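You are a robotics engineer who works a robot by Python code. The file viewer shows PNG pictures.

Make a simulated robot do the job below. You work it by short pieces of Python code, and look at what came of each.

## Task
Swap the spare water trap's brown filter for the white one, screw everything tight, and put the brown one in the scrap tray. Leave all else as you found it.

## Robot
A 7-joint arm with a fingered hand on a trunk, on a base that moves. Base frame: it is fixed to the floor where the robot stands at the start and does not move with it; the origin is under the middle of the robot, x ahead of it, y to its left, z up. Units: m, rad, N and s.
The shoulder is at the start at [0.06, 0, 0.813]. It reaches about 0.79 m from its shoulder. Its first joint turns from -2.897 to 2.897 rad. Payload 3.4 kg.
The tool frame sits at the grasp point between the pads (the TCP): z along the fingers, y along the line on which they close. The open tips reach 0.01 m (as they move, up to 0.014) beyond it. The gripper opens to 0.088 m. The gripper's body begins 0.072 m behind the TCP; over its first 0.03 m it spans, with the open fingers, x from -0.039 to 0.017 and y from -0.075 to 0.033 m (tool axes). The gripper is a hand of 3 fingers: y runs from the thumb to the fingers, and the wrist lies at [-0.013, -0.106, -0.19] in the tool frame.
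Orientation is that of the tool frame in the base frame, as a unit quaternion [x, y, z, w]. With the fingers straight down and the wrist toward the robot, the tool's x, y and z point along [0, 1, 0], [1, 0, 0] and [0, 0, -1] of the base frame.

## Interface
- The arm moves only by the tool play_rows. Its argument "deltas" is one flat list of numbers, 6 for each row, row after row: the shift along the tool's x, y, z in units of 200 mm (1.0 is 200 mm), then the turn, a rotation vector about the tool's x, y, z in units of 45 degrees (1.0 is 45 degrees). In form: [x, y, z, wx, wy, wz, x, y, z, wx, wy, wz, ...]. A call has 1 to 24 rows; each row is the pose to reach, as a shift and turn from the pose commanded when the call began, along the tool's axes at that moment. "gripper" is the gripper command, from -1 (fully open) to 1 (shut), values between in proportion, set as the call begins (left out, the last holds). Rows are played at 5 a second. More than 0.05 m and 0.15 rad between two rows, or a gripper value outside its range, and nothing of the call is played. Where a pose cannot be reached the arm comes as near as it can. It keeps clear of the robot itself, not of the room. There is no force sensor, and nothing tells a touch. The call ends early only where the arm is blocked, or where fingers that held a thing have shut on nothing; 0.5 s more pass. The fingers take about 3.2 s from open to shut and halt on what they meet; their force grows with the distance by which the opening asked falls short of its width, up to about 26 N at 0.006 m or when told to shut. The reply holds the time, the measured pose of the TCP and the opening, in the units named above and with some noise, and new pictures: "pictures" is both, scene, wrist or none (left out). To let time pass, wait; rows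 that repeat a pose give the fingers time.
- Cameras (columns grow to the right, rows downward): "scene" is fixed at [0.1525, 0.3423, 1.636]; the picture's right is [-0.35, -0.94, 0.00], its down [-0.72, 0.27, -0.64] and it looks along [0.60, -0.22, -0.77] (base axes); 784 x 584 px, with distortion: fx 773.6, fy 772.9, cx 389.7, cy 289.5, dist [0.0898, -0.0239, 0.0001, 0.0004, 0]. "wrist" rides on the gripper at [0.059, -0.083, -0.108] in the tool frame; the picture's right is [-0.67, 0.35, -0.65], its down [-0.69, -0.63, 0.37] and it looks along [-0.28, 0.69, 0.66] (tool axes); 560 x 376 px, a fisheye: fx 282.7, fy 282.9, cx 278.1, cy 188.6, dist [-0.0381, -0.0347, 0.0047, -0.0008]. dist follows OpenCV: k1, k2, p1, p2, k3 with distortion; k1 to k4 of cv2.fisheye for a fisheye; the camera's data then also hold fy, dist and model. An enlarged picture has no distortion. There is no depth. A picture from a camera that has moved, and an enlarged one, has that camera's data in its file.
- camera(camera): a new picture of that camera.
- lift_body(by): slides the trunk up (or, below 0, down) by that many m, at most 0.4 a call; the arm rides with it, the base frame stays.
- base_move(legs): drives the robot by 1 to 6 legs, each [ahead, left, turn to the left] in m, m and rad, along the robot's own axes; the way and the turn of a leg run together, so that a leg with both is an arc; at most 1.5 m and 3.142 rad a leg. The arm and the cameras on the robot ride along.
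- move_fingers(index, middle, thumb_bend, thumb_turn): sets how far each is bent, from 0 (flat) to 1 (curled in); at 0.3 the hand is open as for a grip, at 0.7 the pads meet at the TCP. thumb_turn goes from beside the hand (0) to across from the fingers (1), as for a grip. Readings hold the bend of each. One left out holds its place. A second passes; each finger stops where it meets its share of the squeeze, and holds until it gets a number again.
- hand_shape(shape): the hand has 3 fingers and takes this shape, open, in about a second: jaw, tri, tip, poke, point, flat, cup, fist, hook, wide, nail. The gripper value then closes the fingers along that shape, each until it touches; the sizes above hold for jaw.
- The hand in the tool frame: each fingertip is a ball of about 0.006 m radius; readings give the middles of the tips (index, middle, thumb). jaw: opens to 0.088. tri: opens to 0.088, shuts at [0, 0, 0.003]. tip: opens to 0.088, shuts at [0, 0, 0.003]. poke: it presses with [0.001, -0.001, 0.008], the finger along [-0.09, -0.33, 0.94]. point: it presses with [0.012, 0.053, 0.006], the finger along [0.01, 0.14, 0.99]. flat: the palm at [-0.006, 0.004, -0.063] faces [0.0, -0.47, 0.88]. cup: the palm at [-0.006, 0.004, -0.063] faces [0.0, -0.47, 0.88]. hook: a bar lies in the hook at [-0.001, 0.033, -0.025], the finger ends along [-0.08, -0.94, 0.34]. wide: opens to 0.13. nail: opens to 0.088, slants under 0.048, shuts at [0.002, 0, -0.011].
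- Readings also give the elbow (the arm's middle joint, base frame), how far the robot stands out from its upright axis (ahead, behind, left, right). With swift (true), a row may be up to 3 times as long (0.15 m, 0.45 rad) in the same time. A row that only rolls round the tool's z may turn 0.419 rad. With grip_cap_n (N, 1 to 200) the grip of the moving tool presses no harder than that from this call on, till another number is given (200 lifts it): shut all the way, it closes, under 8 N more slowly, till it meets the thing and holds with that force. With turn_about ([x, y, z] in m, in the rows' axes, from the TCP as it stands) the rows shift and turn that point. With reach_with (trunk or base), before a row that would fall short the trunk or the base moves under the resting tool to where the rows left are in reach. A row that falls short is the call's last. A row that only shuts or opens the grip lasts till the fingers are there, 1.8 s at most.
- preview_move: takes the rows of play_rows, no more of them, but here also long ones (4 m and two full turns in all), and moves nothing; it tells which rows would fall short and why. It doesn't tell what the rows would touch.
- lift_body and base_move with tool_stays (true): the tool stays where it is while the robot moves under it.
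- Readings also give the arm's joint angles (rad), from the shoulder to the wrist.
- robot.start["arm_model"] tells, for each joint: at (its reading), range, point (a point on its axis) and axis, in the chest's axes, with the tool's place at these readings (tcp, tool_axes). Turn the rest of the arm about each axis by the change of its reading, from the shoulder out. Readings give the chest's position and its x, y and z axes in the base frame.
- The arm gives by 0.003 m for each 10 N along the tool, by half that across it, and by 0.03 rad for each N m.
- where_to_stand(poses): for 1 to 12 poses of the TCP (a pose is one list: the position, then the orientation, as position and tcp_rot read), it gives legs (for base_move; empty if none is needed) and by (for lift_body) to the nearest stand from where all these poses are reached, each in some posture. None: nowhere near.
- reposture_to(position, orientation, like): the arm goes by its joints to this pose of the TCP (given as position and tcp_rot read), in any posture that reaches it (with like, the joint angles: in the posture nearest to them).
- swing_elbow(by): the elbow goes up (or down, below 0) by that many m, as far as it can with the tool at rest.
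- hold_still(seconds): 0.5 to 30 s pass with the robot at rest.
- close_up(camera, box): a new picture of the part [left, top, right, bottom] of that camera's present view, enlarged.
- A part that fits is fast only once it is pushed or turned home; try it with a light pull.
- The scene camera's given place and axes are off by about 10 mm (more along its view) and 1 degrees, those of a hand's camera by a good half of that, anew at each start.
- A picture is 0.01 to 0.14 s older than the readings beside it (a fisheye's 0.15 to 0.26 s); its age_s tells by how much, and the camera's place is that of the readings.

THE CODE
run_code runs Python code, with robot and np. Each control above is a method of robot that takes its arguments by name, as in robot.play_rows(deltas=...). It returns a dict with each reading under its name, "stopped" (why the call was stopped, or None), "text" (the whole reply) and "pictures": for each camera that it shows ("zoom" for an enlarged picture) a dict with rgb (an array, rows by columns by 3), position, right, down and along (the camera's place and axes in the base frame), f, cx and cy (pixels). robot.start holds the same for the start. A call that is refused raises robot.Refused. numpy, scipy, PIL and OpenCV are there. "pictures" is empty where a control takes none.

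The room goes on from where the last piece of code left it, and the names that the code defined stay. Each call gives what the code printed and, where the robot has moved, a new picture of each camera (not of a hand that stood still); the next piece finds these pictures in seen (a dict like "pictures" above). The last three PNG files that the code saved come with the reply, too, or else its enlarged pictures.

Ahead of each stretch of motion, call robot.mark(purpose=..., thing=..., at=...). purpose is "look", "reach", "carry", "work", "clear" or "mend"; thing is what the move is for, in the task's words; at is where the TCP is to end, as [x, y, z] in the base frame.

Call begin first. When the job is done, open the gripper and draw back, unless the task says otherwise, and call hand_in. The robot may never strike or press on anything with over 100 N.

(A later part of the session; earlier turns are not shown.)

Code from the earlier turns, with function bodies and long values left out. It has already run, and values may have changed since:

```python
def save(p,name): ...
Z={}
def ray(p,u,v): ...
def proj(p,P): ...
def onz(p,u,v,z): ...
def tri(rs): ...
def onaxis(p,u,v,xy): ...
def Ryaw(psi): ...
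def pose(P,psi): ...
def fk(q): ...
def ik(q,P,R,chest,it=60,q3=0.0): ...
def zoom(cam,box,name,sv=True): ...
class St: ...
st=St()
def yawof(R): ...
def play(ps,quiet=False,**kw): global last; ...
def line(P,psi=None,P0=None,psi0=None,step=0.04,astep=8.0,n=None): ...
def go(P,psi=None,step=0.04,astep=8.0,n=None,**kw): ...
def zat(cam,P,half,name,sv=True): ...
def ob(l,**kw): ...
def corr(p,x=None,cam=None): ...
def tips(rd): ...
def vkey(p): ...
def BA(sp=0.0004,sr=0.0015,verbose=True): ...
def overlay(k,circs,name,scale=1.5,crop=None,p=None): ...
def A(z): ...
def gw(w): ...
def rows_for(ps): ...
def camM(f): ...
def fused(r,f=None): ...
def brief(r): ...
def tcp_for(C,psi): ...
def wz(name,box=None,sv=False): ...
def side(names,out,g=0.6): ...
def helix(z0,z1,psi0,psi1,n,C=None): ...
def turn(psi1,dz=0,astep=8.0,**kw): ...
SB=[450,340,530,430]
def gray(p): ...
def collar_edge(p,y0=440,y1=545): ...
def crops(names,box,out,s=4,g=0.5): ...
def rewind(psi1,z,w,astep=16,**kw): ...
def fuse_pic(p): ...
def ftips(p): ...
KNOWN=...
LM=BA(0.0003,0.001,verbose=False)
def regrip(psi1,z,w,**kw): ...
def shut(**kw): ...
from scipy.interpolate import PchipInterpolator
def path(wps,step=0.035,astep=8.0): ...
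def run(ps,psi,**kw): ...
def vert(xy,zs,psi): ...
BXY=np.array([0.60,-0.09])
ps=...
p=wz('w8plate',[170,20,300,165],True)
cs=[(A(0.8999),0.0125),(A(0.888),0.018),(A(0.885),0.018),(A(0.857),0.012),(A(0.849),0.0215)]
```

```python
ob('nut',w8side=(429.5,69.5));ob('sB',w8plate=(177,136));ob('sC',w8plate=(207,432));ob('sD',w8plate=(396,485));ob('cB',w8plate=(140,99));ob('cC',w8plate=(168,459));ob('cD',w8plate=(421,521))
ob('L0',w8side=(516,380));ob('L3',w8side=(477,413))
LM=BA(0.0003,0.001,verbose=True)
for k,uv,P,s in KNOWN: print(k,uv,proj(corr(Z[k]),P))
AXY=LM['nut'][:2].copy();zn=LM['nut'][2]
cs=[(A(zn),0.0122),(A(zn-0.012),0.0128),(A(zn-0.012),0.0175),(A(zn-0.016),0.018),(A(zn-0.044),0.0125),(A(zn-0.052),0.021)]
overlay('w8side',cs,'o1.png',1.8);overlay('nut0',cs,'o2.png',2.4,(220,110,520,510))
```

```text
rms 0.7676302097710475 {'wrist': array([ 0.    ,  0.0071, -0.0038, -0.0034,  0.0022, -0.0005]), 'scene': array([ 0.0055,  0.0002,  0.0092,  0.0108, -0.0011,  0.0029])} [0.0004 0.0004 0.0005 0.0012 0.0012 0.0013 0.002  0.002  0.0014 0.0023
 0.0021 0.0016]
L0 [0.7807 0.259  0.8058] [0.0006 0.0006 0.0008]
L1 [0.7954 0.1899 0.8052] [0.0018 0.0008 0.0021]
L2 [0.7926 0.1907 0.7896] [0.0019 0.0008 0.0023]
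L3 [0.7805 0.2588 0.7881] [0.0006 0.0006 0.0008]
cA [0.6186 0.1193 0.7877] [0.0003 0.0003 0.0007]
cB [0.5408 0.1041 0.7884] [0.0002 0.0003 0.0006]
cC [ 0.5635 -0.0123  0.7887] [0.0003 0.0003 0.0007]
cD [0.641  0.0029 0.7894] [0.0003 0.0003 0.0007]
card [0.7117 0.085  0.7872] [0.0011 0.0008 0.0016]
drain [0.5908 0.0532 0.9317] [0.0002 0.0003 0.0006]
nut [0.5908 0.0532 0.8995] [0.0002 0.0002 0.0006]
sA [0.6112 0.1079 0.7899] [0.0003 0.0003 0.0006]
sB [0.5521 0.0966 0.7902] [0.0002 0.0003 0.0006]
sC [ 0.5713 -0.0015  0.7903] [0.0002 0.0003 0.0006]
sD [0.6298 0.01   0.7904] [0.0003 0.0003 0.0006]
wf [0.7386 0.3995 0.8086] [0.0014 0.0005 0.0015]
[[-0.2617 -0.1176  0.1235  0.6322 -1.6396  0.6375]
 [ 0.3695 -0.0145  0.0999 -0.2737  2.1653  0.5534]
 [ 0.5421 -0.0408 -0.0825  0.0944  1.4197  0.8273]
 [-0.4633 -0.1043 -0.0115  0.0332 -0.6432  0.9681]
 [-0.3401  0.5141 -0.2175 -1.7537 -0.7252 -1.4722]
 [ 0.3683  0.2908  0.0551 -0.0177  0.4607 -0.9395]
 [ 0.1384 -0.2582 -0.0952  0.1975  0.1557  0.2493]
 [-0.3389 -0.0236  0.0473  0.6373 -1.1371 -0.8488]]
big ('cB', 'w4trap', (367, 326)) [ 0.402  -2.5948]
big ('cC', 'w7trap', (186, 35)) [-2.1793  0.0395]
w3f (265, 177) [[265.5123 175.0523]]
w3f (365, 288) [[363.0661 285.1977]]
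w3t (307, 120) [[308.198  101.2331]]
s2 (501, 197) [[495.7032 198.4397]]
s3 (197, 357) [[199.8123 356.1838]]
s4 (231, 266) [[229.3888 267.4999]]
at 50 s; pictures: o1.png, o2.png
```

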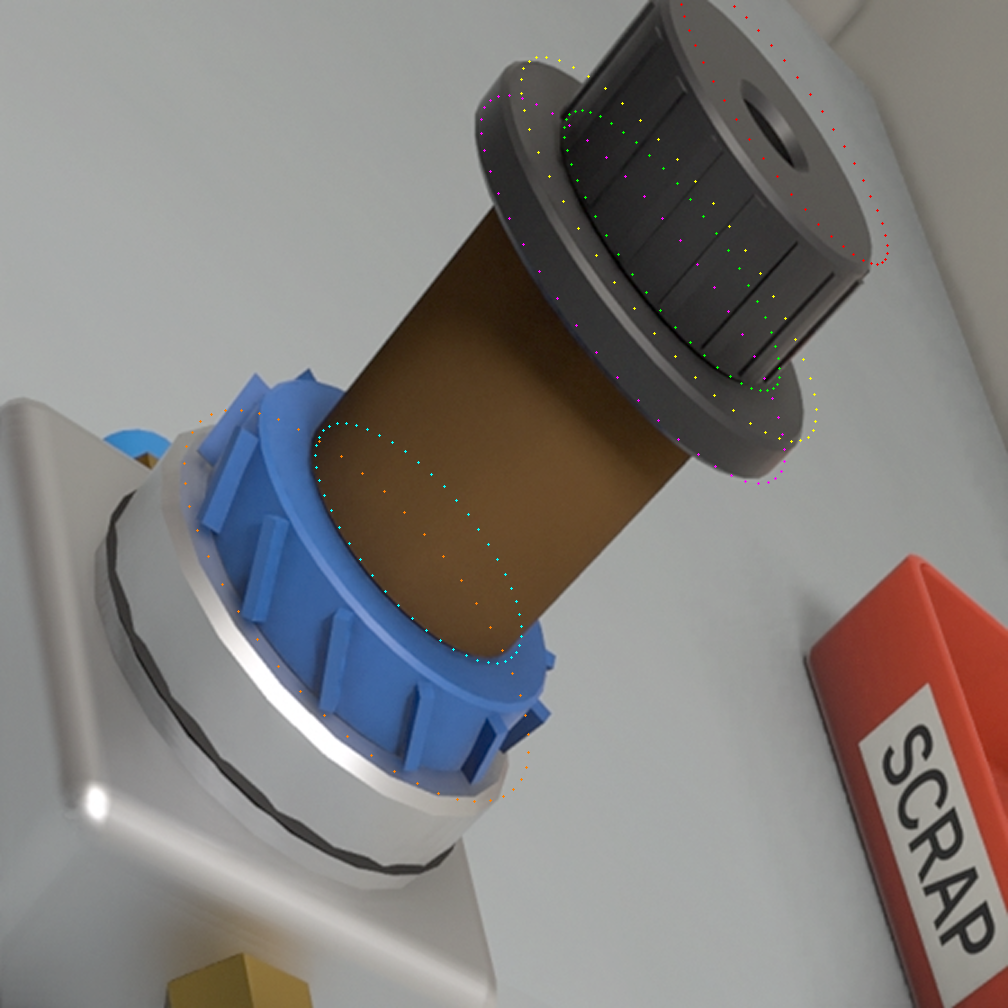

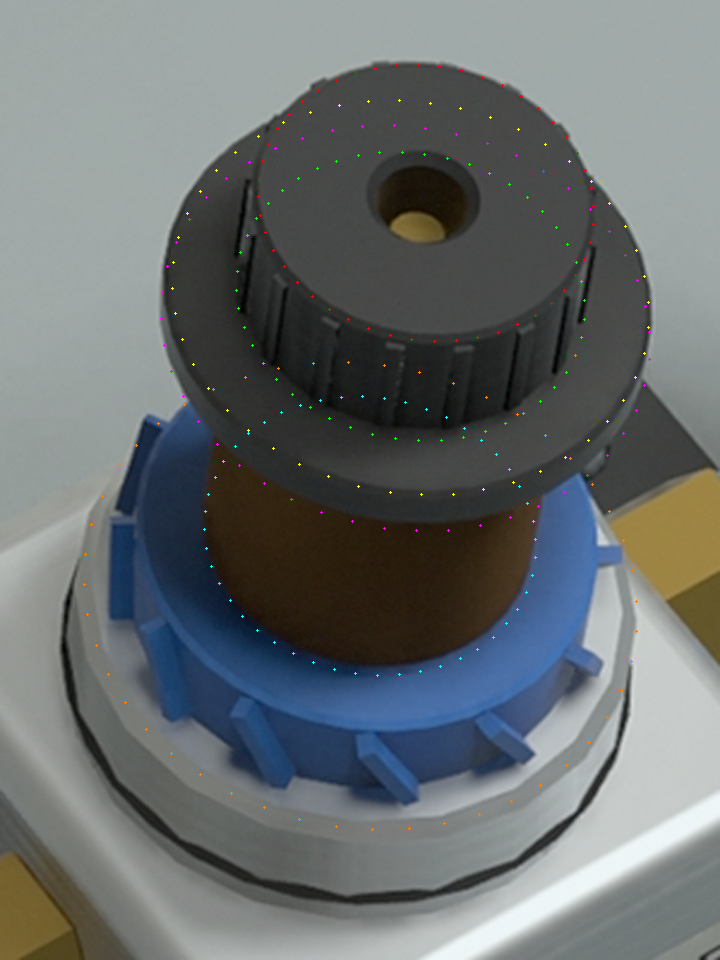

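```python
robot.mark(purpose='clear',thing="water trap's bowl",at=[0.60,-0.09,0.905])
r=play([(st.P+[0,0,0.002],st.R.copy())],gripper=gw(0.068),pictures='wrist')
if r['width']<0.058: r=play([(st.P.copy(),st.R.copy())],gripper=gw(0.068),pictures='wrist')
robot.mark(purpose='reach',thing="black nut on the filter",at=list(A(0.898)))
ps=path([([0.60,-0.09,0.89],40),([0.598,-0.06,0.93],0),([0.592,0.04,0.935],-110),(tcp_for(A(0.915),-158),-158)],step=0.025,astep=13)
print(len(ps),robot.preview_move(deltas=rows_for(ps))['text'])
try:
    r=run(ps,-158,pictures='both')
    wz('n0',[200,180,320,300],True)
except robot.Refused as e: print(e)
```

```text
t 50.5 pos [ 0.5996 -0.0902  0.834 ] err mm [-0.4 -0.2 -1.5] yaw 60.1 rot err deg [0.09 0.13 0.07] w 0.0489 stopped None q [ 0.32  0.62 -0.5   1.48  0.92  1.42 -2.11] tips [[6.3, 30.0, 2.2], [-8.6, 30.7, 4.3], [-1.0, -30.2, 2.6]]
t 51.3 pos [ 0.5997 -0.0899  0.8361] err mm [-0.3  0.1  0.6] yaw 60.1 rot err deg [0.09 0.17 0.06] w 0.0692 stopped None q [ 0.32  0.62 -0.5   1.48  0.92  1.42 -2.11] tips [[5.0, 39.6, 3.6], [-8.7, 40.1, 4.1], [-0.5, -40.5, 2.4]]
18 every row is in reach
fingertips at the last pose, as now bent (base frame): [[0.555, 0.033, 0.911], [0.55, 0.046, 0.911], [0.629, 0.068, 0.912]]
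row 2 steps farther than a row can; nothing moved
at 51 s; pictures: scene, wrist
```

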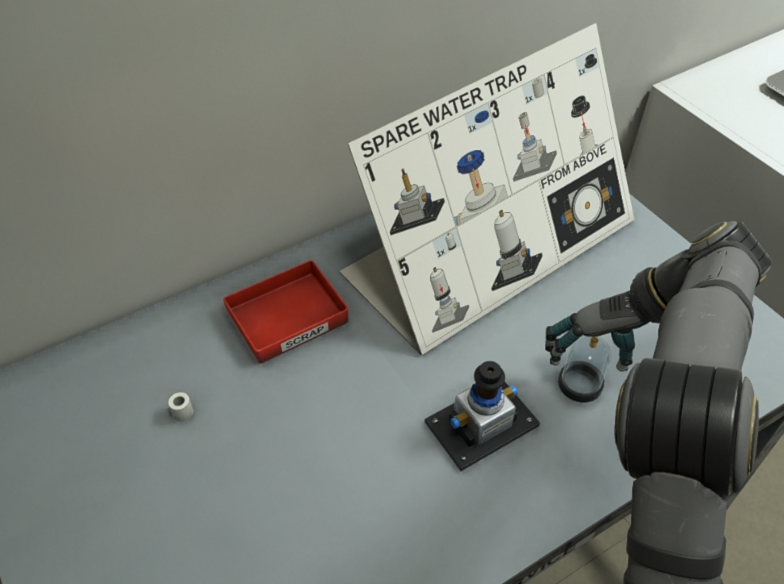

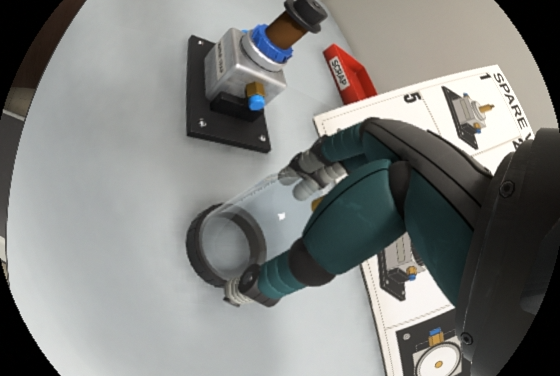

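```python
p=wz('bowl_down');fuse_pic(p);zat('scene',np.r_[BXY,0.81],50,'sc8',False)
AXY=np.array([0.5910,0.0532])
ps=path([([0.60,-0.09,0.89],42),([0.598,-0.06,0.93],18),([0.592,0.04,0.935],-50)],step=0.025,astep=8.4)
r=run(ps,-50,pictures='wrist')
p=wz('w9',[140,170,300,330]);fuse_pic(p)
ps=path([(tcp_for(A(0.92),-105),-105),(tcp_for(A(0.901),-158),-158)],step=0.025,astep=8.4)
r=run(ps,-158,pictures='both',gripper=gw(0.042))
p=wz('n0',[215,175,335,295],True);fuse_pic(p)
overlay('n0',[(A(0.8995),0.0122),(A(0.8883),0.018)],'o1.png')
zoom('scene',SB,'nut1')
```

```text
t 54.6 pos [0.5918 0.0395 0.9353] err mm [-0.2 -0.5  0.3] yaw -50.2 rot err deg [-0.19  0.02 -0.19] w 0.0688 stopped None q [-0.07 -0.09 -0.03  2.   -0.65  0.92  1.24] tips [[5.0, 39.6, 3.6], [-8.7, 40.1, 4.1], [-0.5, -40.5, 2.4]]
t 57.8 pos [0.5907 0.0523 0.9007] err mm [-0.7 -0.  -0.3] yaw -158.0 rot err deg [ 0.05  0.13 -0.01] w 0.0421 stopped None q [-0.08  0.6  -0.13  1.21 -0.19  1.93  2.7 ] tips [[5.3, 26.7, 3.1], [-9.2, 26.5, 2.9], [0.5, -27.9, 1.9]]
at 58 s; pictures: scene, wrist, n0.png, o1.png, nut1.png
```

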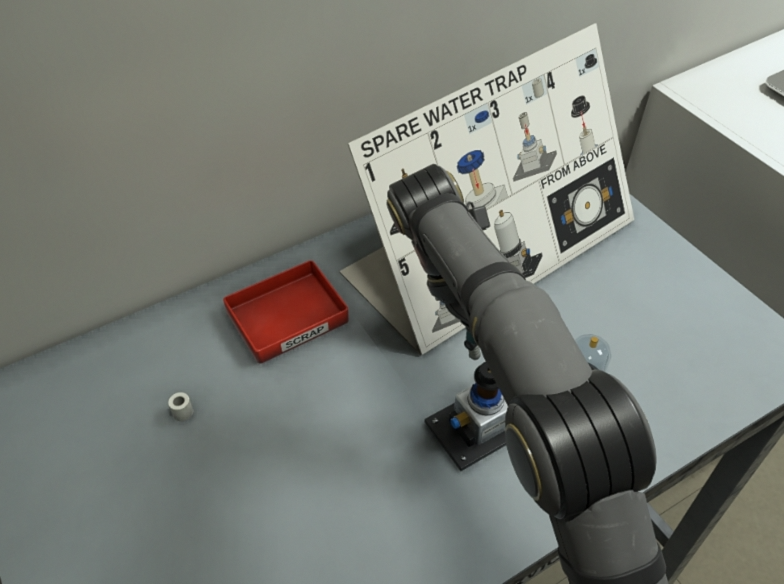

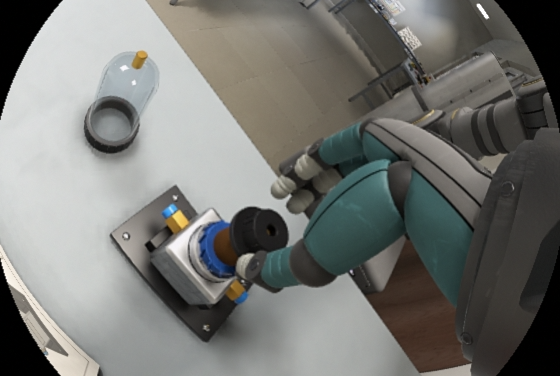

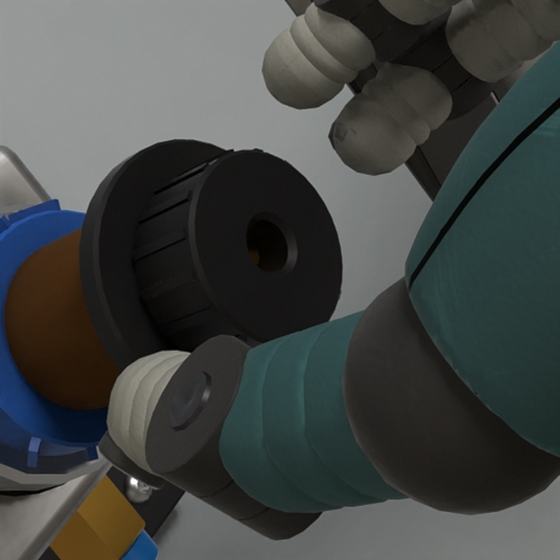

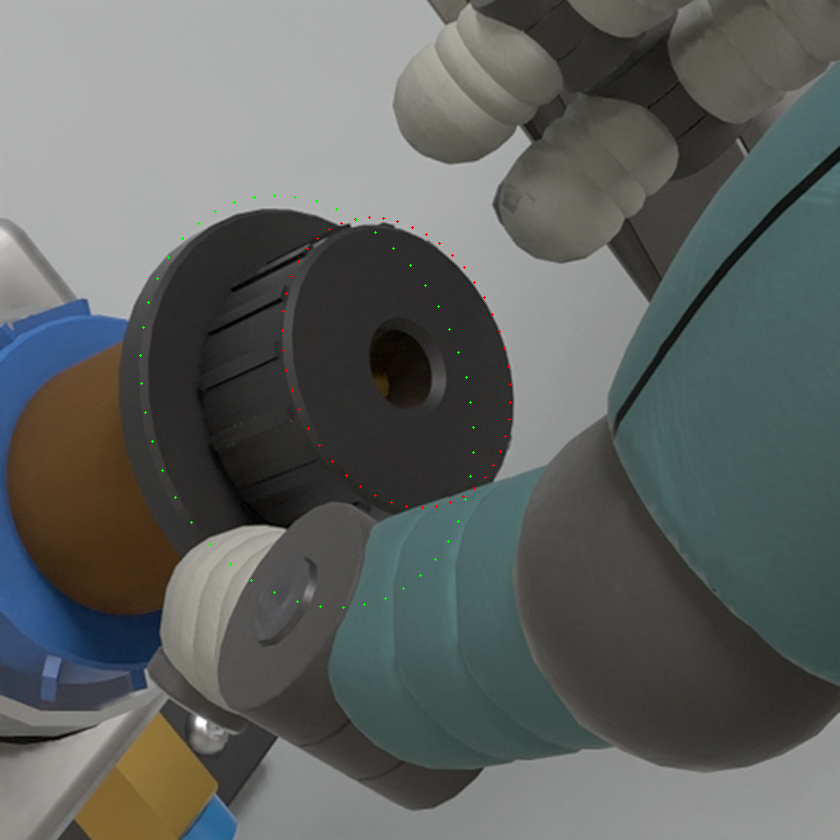

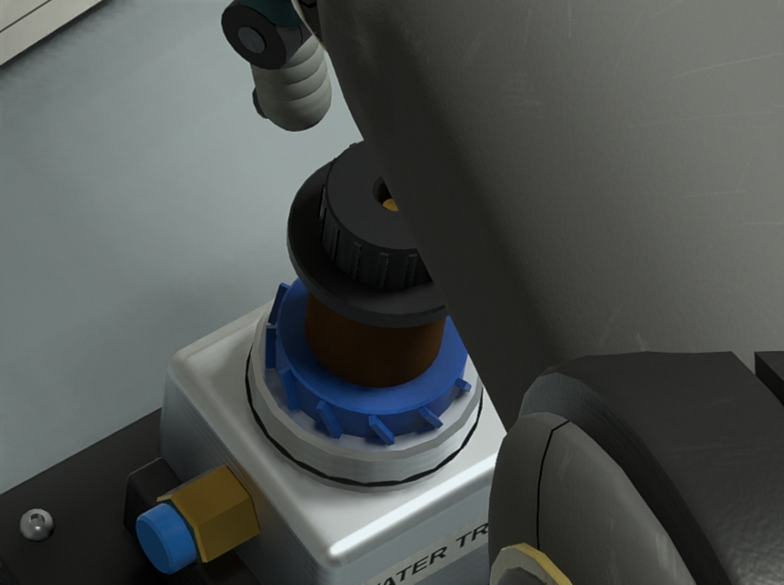

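```python
NB=[215,175,335,295]
P=tcp_for(A(0.898),-158)
r=play([(P,Ryaw(-158))]*2,gripper=1,pictures='wrist')
p=wz('n1',NB);fuse_pic(p);side(['n0','n1'],'o1.png')
```

```text
t 58.8 pos [0.5908 0.052  0.8986] err mm [-0.5 -0.3  0.6] yaw -158.0 rot err deg [ 0.04  0.19 -0.  ] w 0.0212 stopped None q [-0.08  0.6  -0.13  1.22 -0.19  1.92  2.7 ] tips [[4.6, 14.7, 2.7], [-8.4, 15.6, 3.1], [0.6, -18.7, 2.7]]
at 59 s; pictures: scene, wrist, o1.png
```

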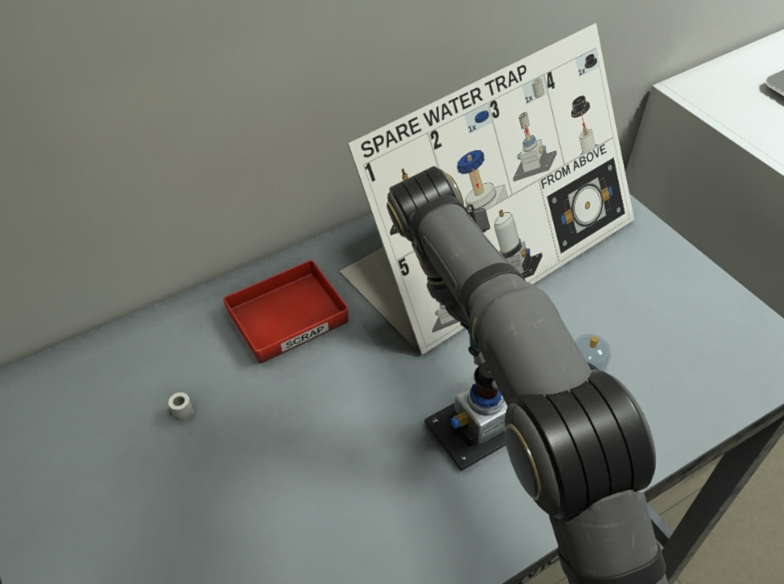

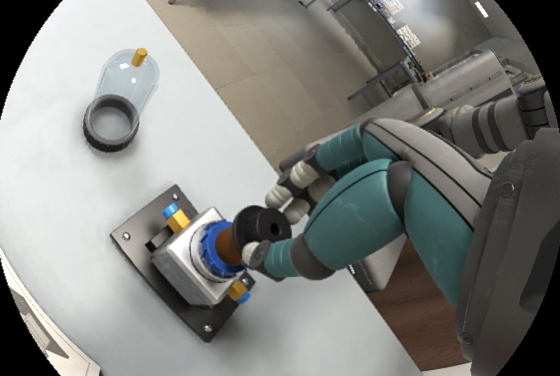

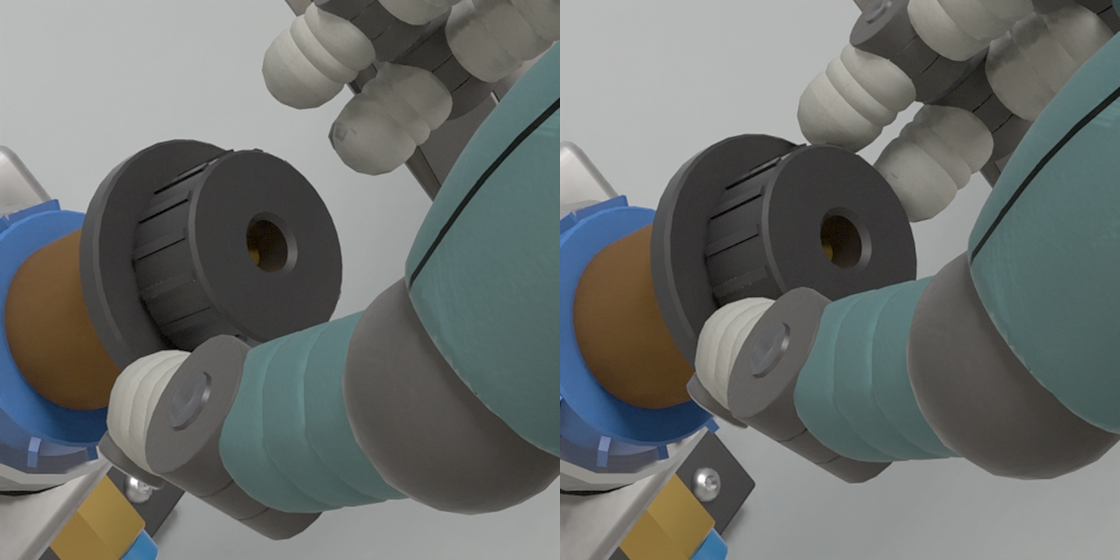

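```python
robot.mark(purpose='work',thing="unscrew the black nut",at=list(A(0.8995)))
def stroke(psi1,dz,slow=(3,6,9),n=24,**kw):
    sg=np.sign(psi1-st.psi);a=list(st.psi+sg*np.cumsum(slow)) if len(slow) else []
    a0=a[-1] if a else st.psi
    a+=list(np.linspace(a0,psi1,n-len(a)+1)[1:])
    z0=st.P[2]
    ps=[(tcp_for(A(z0+dz*(x-st.psi)/(psi1-st.psi)),x),Ryaw(x)) for x in a]
    return run(ps,psi1,**kw)
r=stroke(136,0.0018,pictures='both')
p=wz('n2',NB);fuse_pic(p);side(['n1','n2'],'o1.png')
zoom('scene',SB,'nut2',False);crops(['nut0','nut2'],(260,110,520,460),'o2.png',2.5)
```

```text
t 64.3 pos [0.5847 0.0484 0.8988] err mm [-5.7 -4.  -1. ] yaw 136.1 rot err deg [-0.03  0.55  0.1 ] w 0.0143 stopped None q [ 0.    0.64 -0.38  1.21  0.48  1.95 -2.72] tips [[1.9, 8.7, 2.1], [-8.7, 14.2, 3.1], [7.1, -5.3, -1.3]]
at 64 s; pictures: scene, wrist, o1.png, o2.png
```

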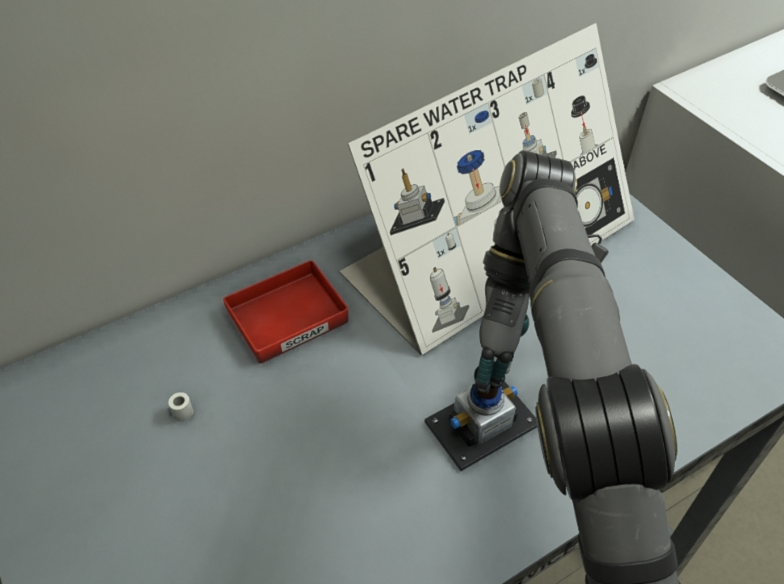

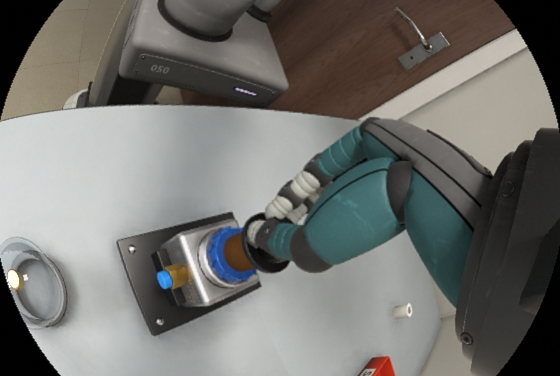

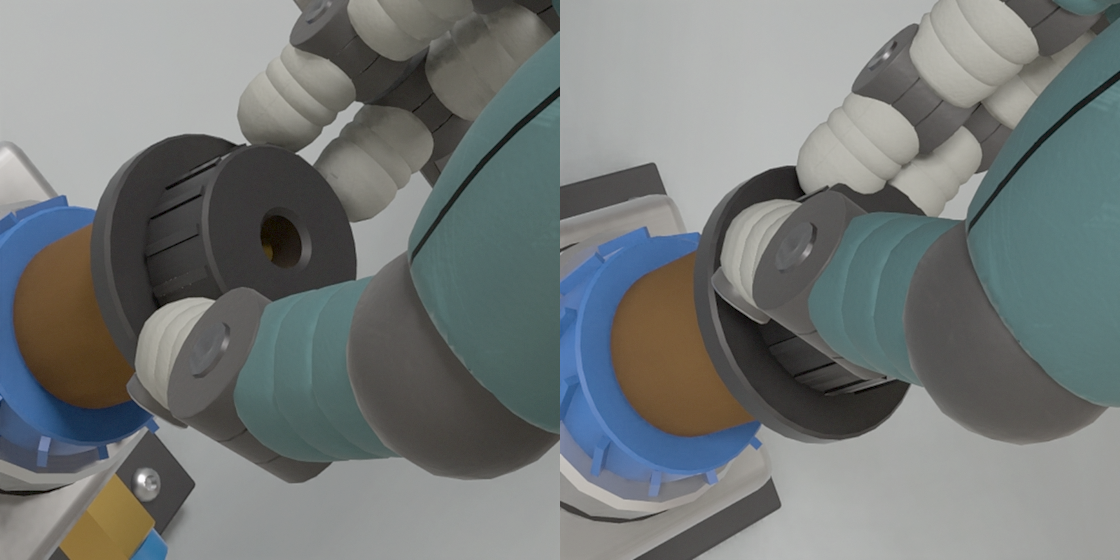

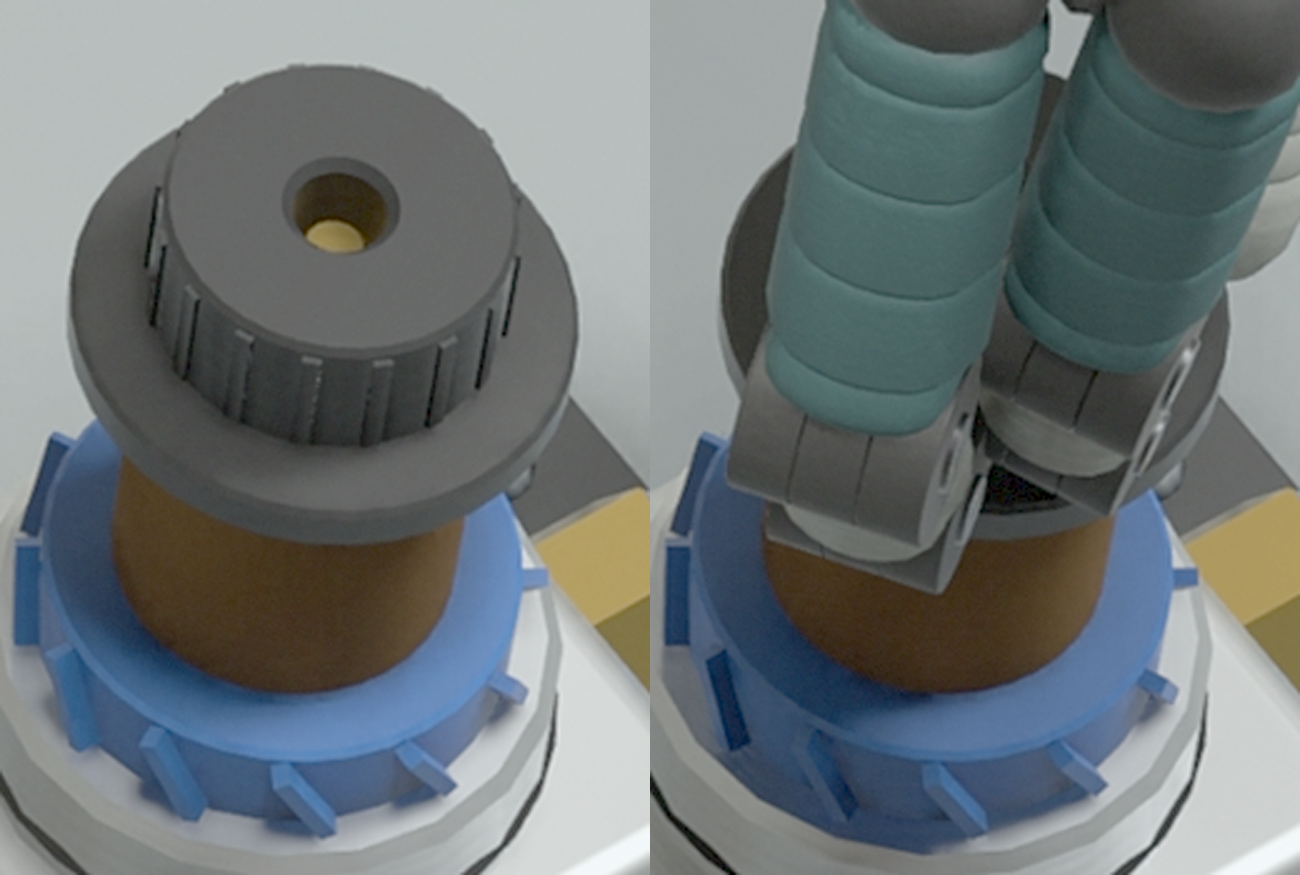

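```python
def intool(p,uv,ztool):
    o,d=ray(corr(p),*uv);o=p['tR'].T@(o-p['tP']);d=p['tR'].T@d
    return o+d*(ztool-o[2])/d[2]
print('nut in tool before',intool(Z['n1'],(287,237),Z['n1']['tP'][2]-0.8993),intool(Z['n0'],(271,242),Z['n0']['tP'][2]-0.8993))
robot.mark(purpose='reach',thing="black nut, new grip for the next stroke",at=list(A(0.898)))
r=play([(st.P.copy(),st.R.copy())],gripper=gw(0.042),pictures='wrist')
p=wz('n3',NB);fuse_pic(p);side(['n0','n3'],'o1.png')
zoom('scene',SB,'nut3',False);crops(['nut0','nut3'],(260,110,520,460),'o2.png',2.5)
```

```text
nut in tool before [-0.0021  0.0001 -0.0007] [-0.0015 -0.0005  0.0014]
t 66.2 pos [0.5899 0.0528 0.9   ] err mm [-0.4  0.3  0.2] yaw 136.0 rot err deg [0.04 0.19 0.04] w 0.044 stopped None q [ 0.    0.64 -0.38  1.18  0.49  1.95 -2.71] tips [[5.2, 26.9, 3.5], [-9.8, 27.4, 3.4], [0.1, -27.8, 3.0]]
at 66 s; pictures: scene, wrist, o1.png, o2.png
```

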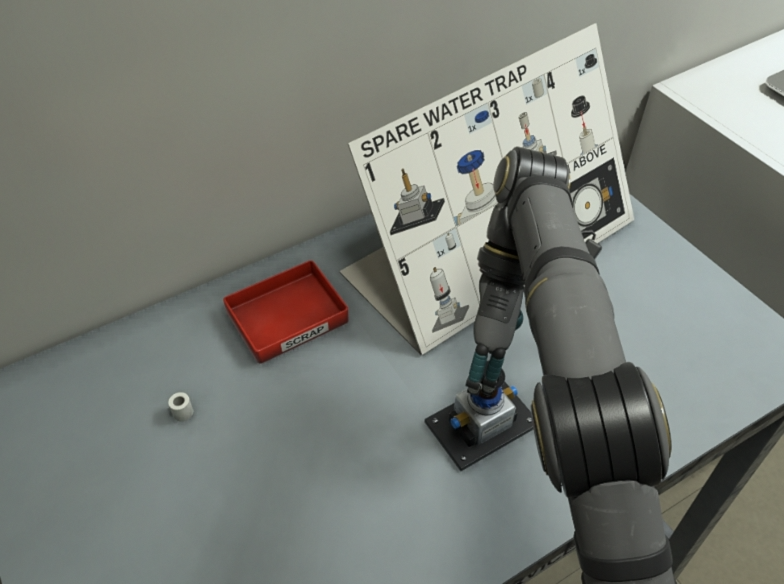

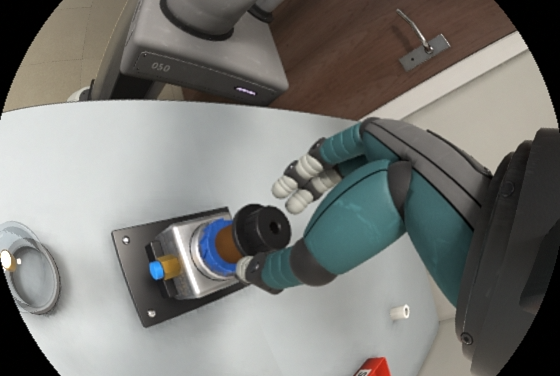

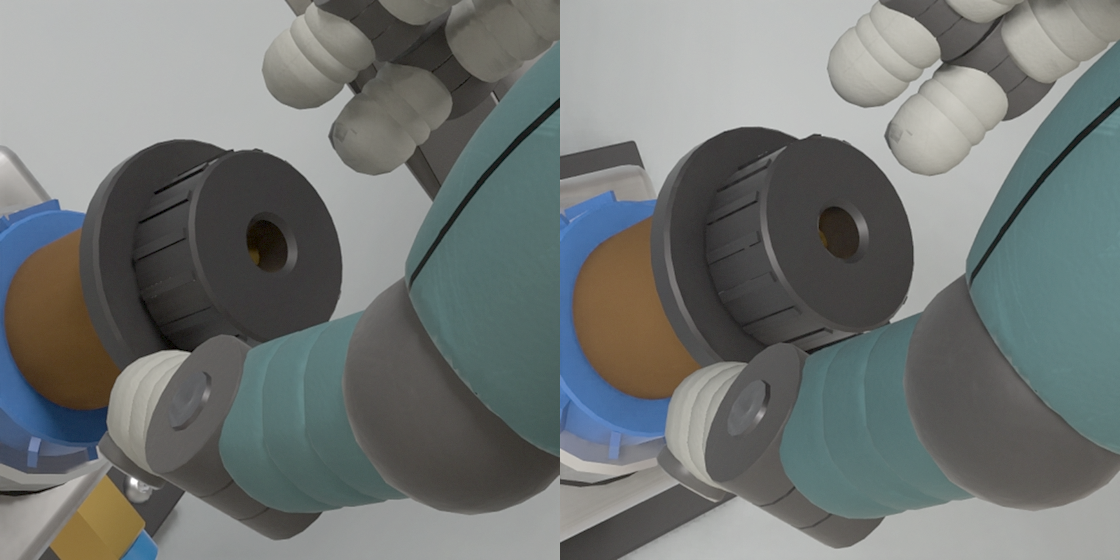

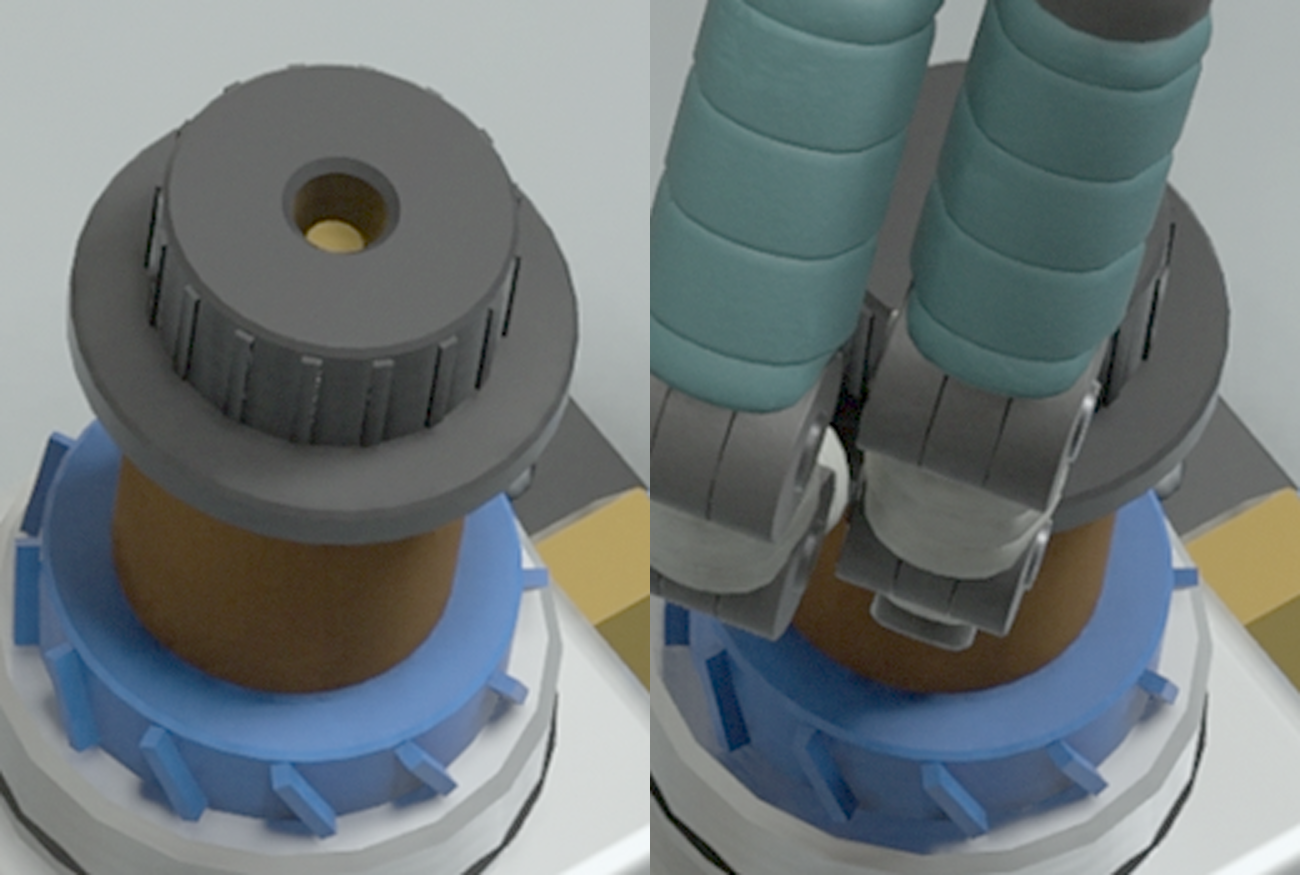

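```python
OFF=np.array([0.0,0,0])
r=run(helix(st.P[2],0.8985,st.psi,-158,19),-158,pictures='wrist')
p=wz('n4',NB);fuse_pic(p)
zoom('scene',SB,'nut4',False);crops(['nut0','nut4'],(260,110,520,460),'o2.png',2.5)
robot.mark(purpose='work',thing="unscrew the black nut",at=list(A(0.9)))
r=shut(grip_cap_n=10)
p=wz('n5',NB);fuse_pic(p);side(['n4','n5'],'o1.png')
```

```text
t 70.6 pos [0.5897 0.0537 0.8991] err mm [-1.3  0.5  0.6] yaw -158.0 rot err deg [ 0.06  0.06 -0.01] w 0.0439 stopped None q [ 0.03  0.59  0.06  1.23 -0.26  1.93  2.77] tips [[5.2, 26.9, 3.5], [-9.8, 27.4, 3.4], [0.1, -27.8, 3.0]]
t 72.5 pos [0.59   0.0536 0.8986] err mm [-1.   0.4  0.1] yaw -157.8 rot err deg [ 0.11 -0.06  0.16] w 0.0168 stopped None q [ 0.03  0.59  0.06  1.23 -0.26  1.93  2.77] tips [[5.1, 14.3, 4.2], [-8.6, 12.5, 3.8], [0.3, -16.3, 3.8]]
at 72 s; pictures: scene, wrist, o2.png, o1.png
```

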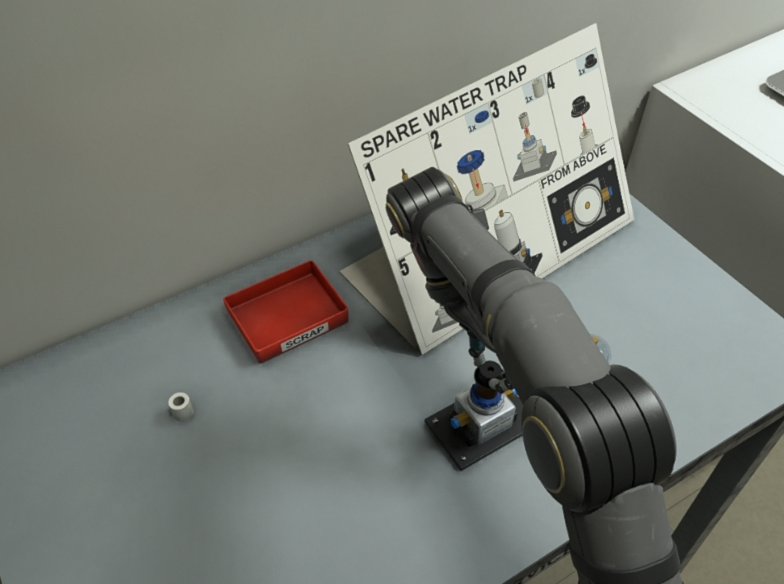

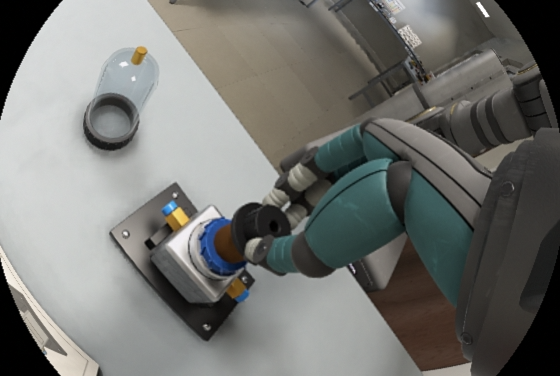

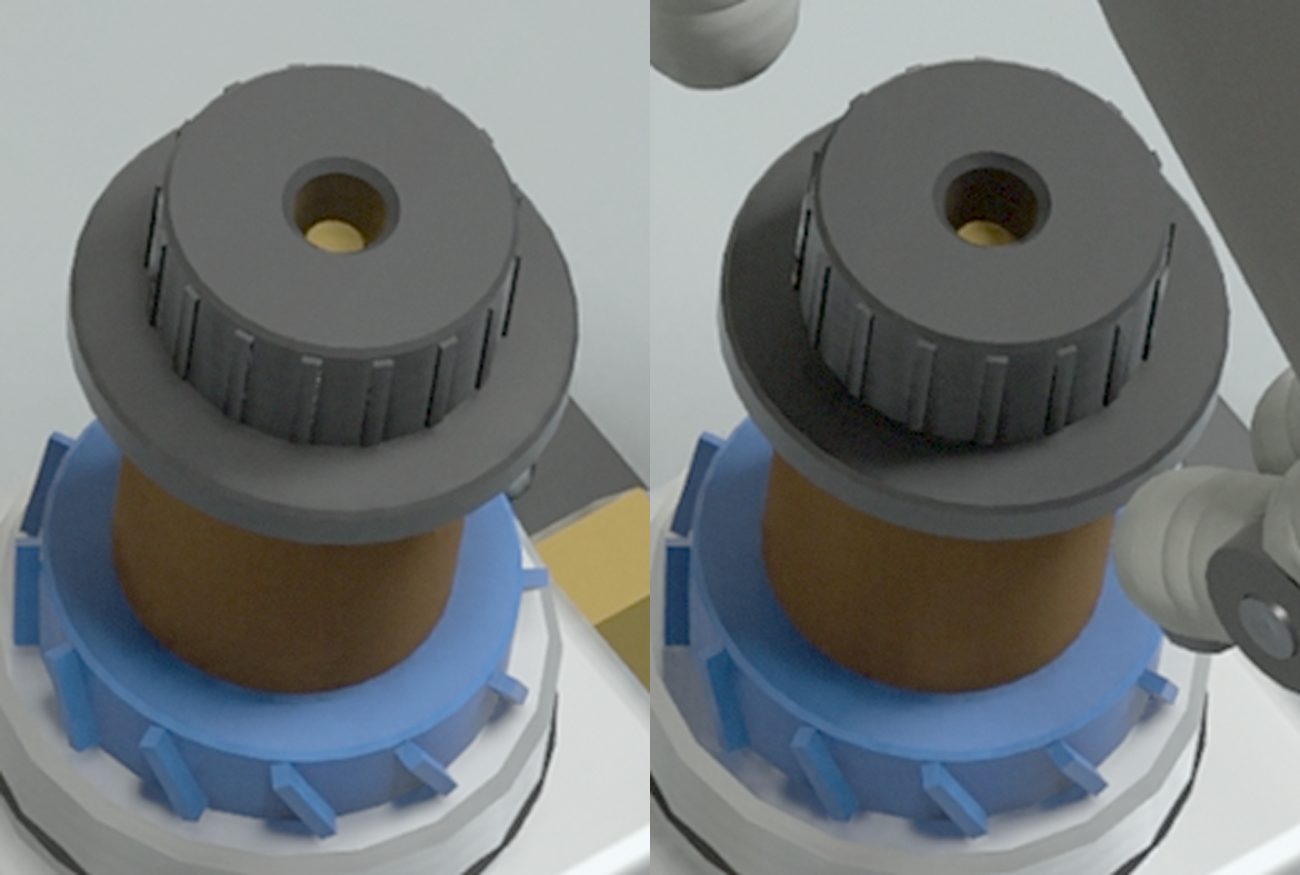

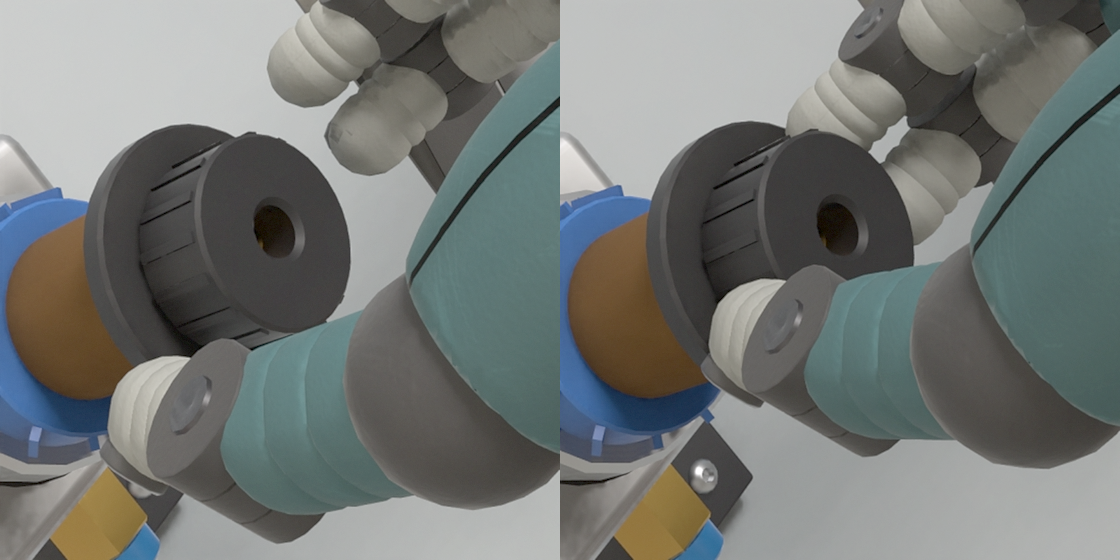

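```python
def gripok(r):
    t=np.array(r['fingertips']);P,_=fused(r)
    return abs(t[2,0])<0.003 and t[2,1]<-0.0125 and np.linalg.norm((P-st.P)[:2])<0.003 and r['stopped'] is None
r=stroke(-50,0.0004,slow=(6,),n=11,pictures='wrist')
p=wz('n6',NB);fuse_pic(p)
if gripok(r):
    r=stroke(136,0.0018,slow=(),n=19,pictures='both')
p=wz('n7',NB);fuse_pic(p);side(['n6','n7'],'o1.png')
zoom('scene',SB,'nut5',False);crops(['nut0','nut5'],(260,110,520,460),'o2.png',2.5)
```

```text
t 75.3 pos [0.5903 0.0534 0.8984] err mm [-0.7  0.2 -0.5] yaw -49.9 rot err deg [0.04 0.16 0.08] w 0.0177 stopped None q [ 0.06 -0.05  0.14  2.08 -0.71  0.84  1.36] tips [[5.4, 13.8, 2.9], [-8.6, 12.5, 3.8], [1.1, -17.3, 2.2]]
t 79.6 pos [0.5905 0.054  0.9002] err mm [-0.5  0.8 -0.5] yaw 135.9 rot err deg [ 0.23  0.05 -0.06] w 0.0172 stopped None q [ 0.02  0.64 -0.35  1.19  0.48  1.94 -2.7 ] tips [[4.3, 14.0, 4.3], [-8.6, 12.5, 3.8], [0.3, -17.0, 1.6]]
at 80 s; pictures: scene, wrist, o1.png, o2.png
```

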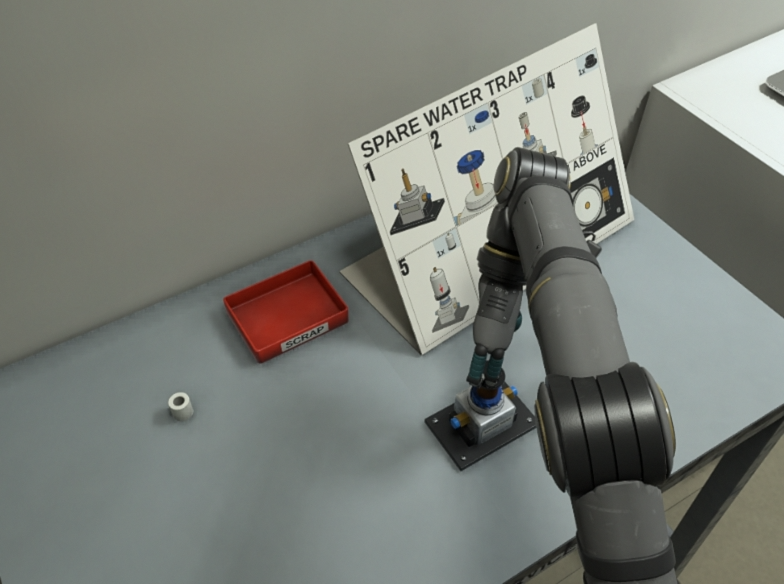

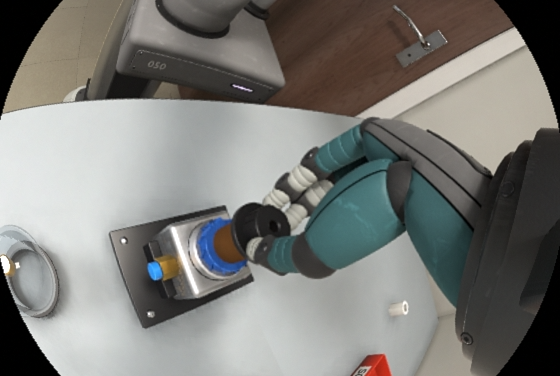

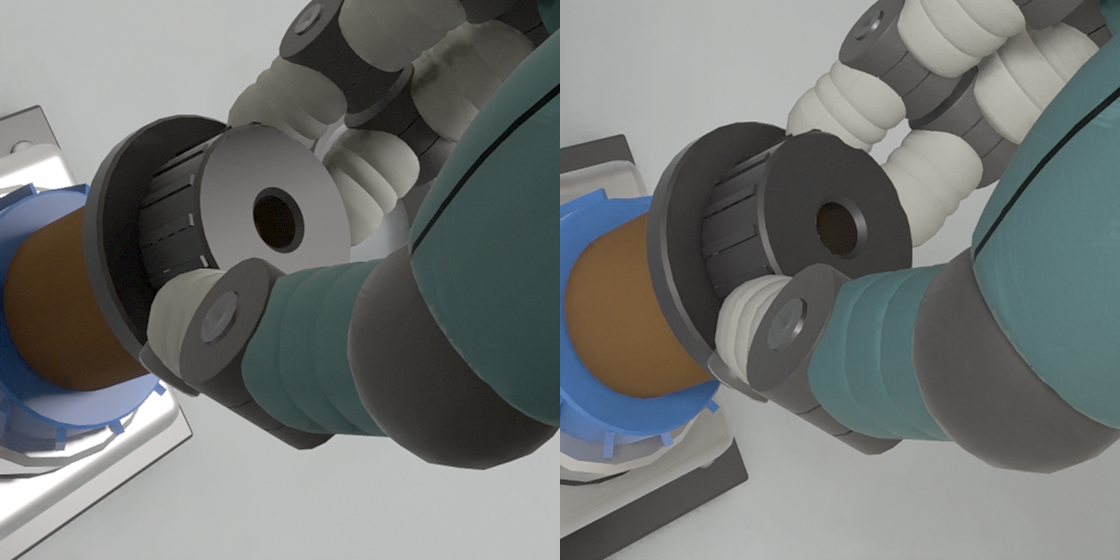

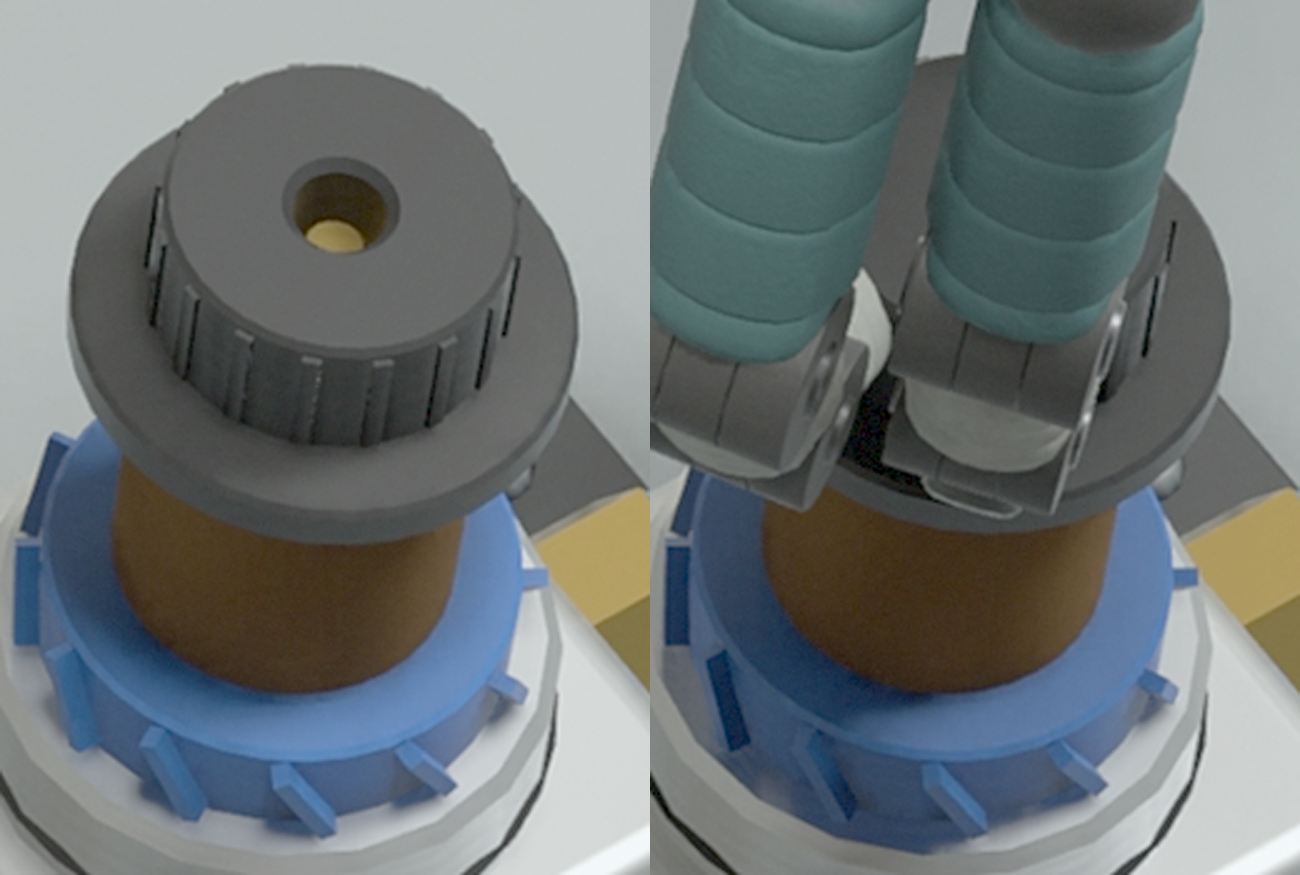

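```python
robot.mark(purpose='reach',thing="black nut, new grip for the next stroke",at=list(A(0.8993)))
regrip(-158,0.8993,0.040)
robot.mark(purpose='work',thing="unscrew the black nut",at=list(A(0.902)))
shut()
r=stroke(136,0.0026,slow=(),n=24,pictures='both')
p=wz('n8',NB);fuse_pic(p);side(['n7','n8'],'o1.png')
zoom('scene',SB,'nut6',False);crops(['nut0','nut6'],(260,110,520,460),'o2.png',2.5)
```

```text
t 80.9 pos [0.5901 0.0538 0.9008] err mm [-0.9  0.6  0.1] yaw 135.8 rot err deg [ 0.12  0.03 -0.25] w 0.0398 stopped None q [ 0.02  0.64 -0.35  1.18  0.48  1.94 -2.69] tips [[4.8, 25.7, 2.2], [-9.7, 25.8, 2.8], [0.4, -26.9, 1.8]]
t 85.3 pos [0.5905 0.0535 0.9002] err mm [-0.5  0.3  0.9] yaw -158.1 rot err deg [ 0.11 -0.03 -0.08] w 0.0403 stopped None q [ 0.05  0.6   0.08  1.22 -0.27  1.94  2.78] tips [[4.8, 25.7, 2.2], [-9.7, 25.8, 2.8], [0.4, -26.9, 1.8]]
t 87.1 pos [0.5908 0.0529 0.8999] err mm [-0.2 -0.3  0.6] yaw -158.0 rot err deg [ 0.17 -0.07  0.03] w 0.0175 stopped None q [ 0.05  0.59  0.08  1.22 -0.27  1.93  2.77] tips [[5.5, 12.8, 3.0], [-10.4, 12.3, 2.2], [0.1, -17.0, 2.2]]
t 92.5 pos [0.5896 0.054  0.9018] err mm [-1.4  0.8 -0.1] yaw 136.1 rot err deg [0.12 0.23 0.09] w 0.0159 stopped None q [ 0.03  0.63 -0.32  1.18  0.47  1.95 -2.69] tips [[6.0, 13.7, 3.7], [-10.0, 13.6, 3.6], [0.8, -15.3, 3.0]]
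at 93 s; pictures: scene, wrist, o1.png, o2.png
```

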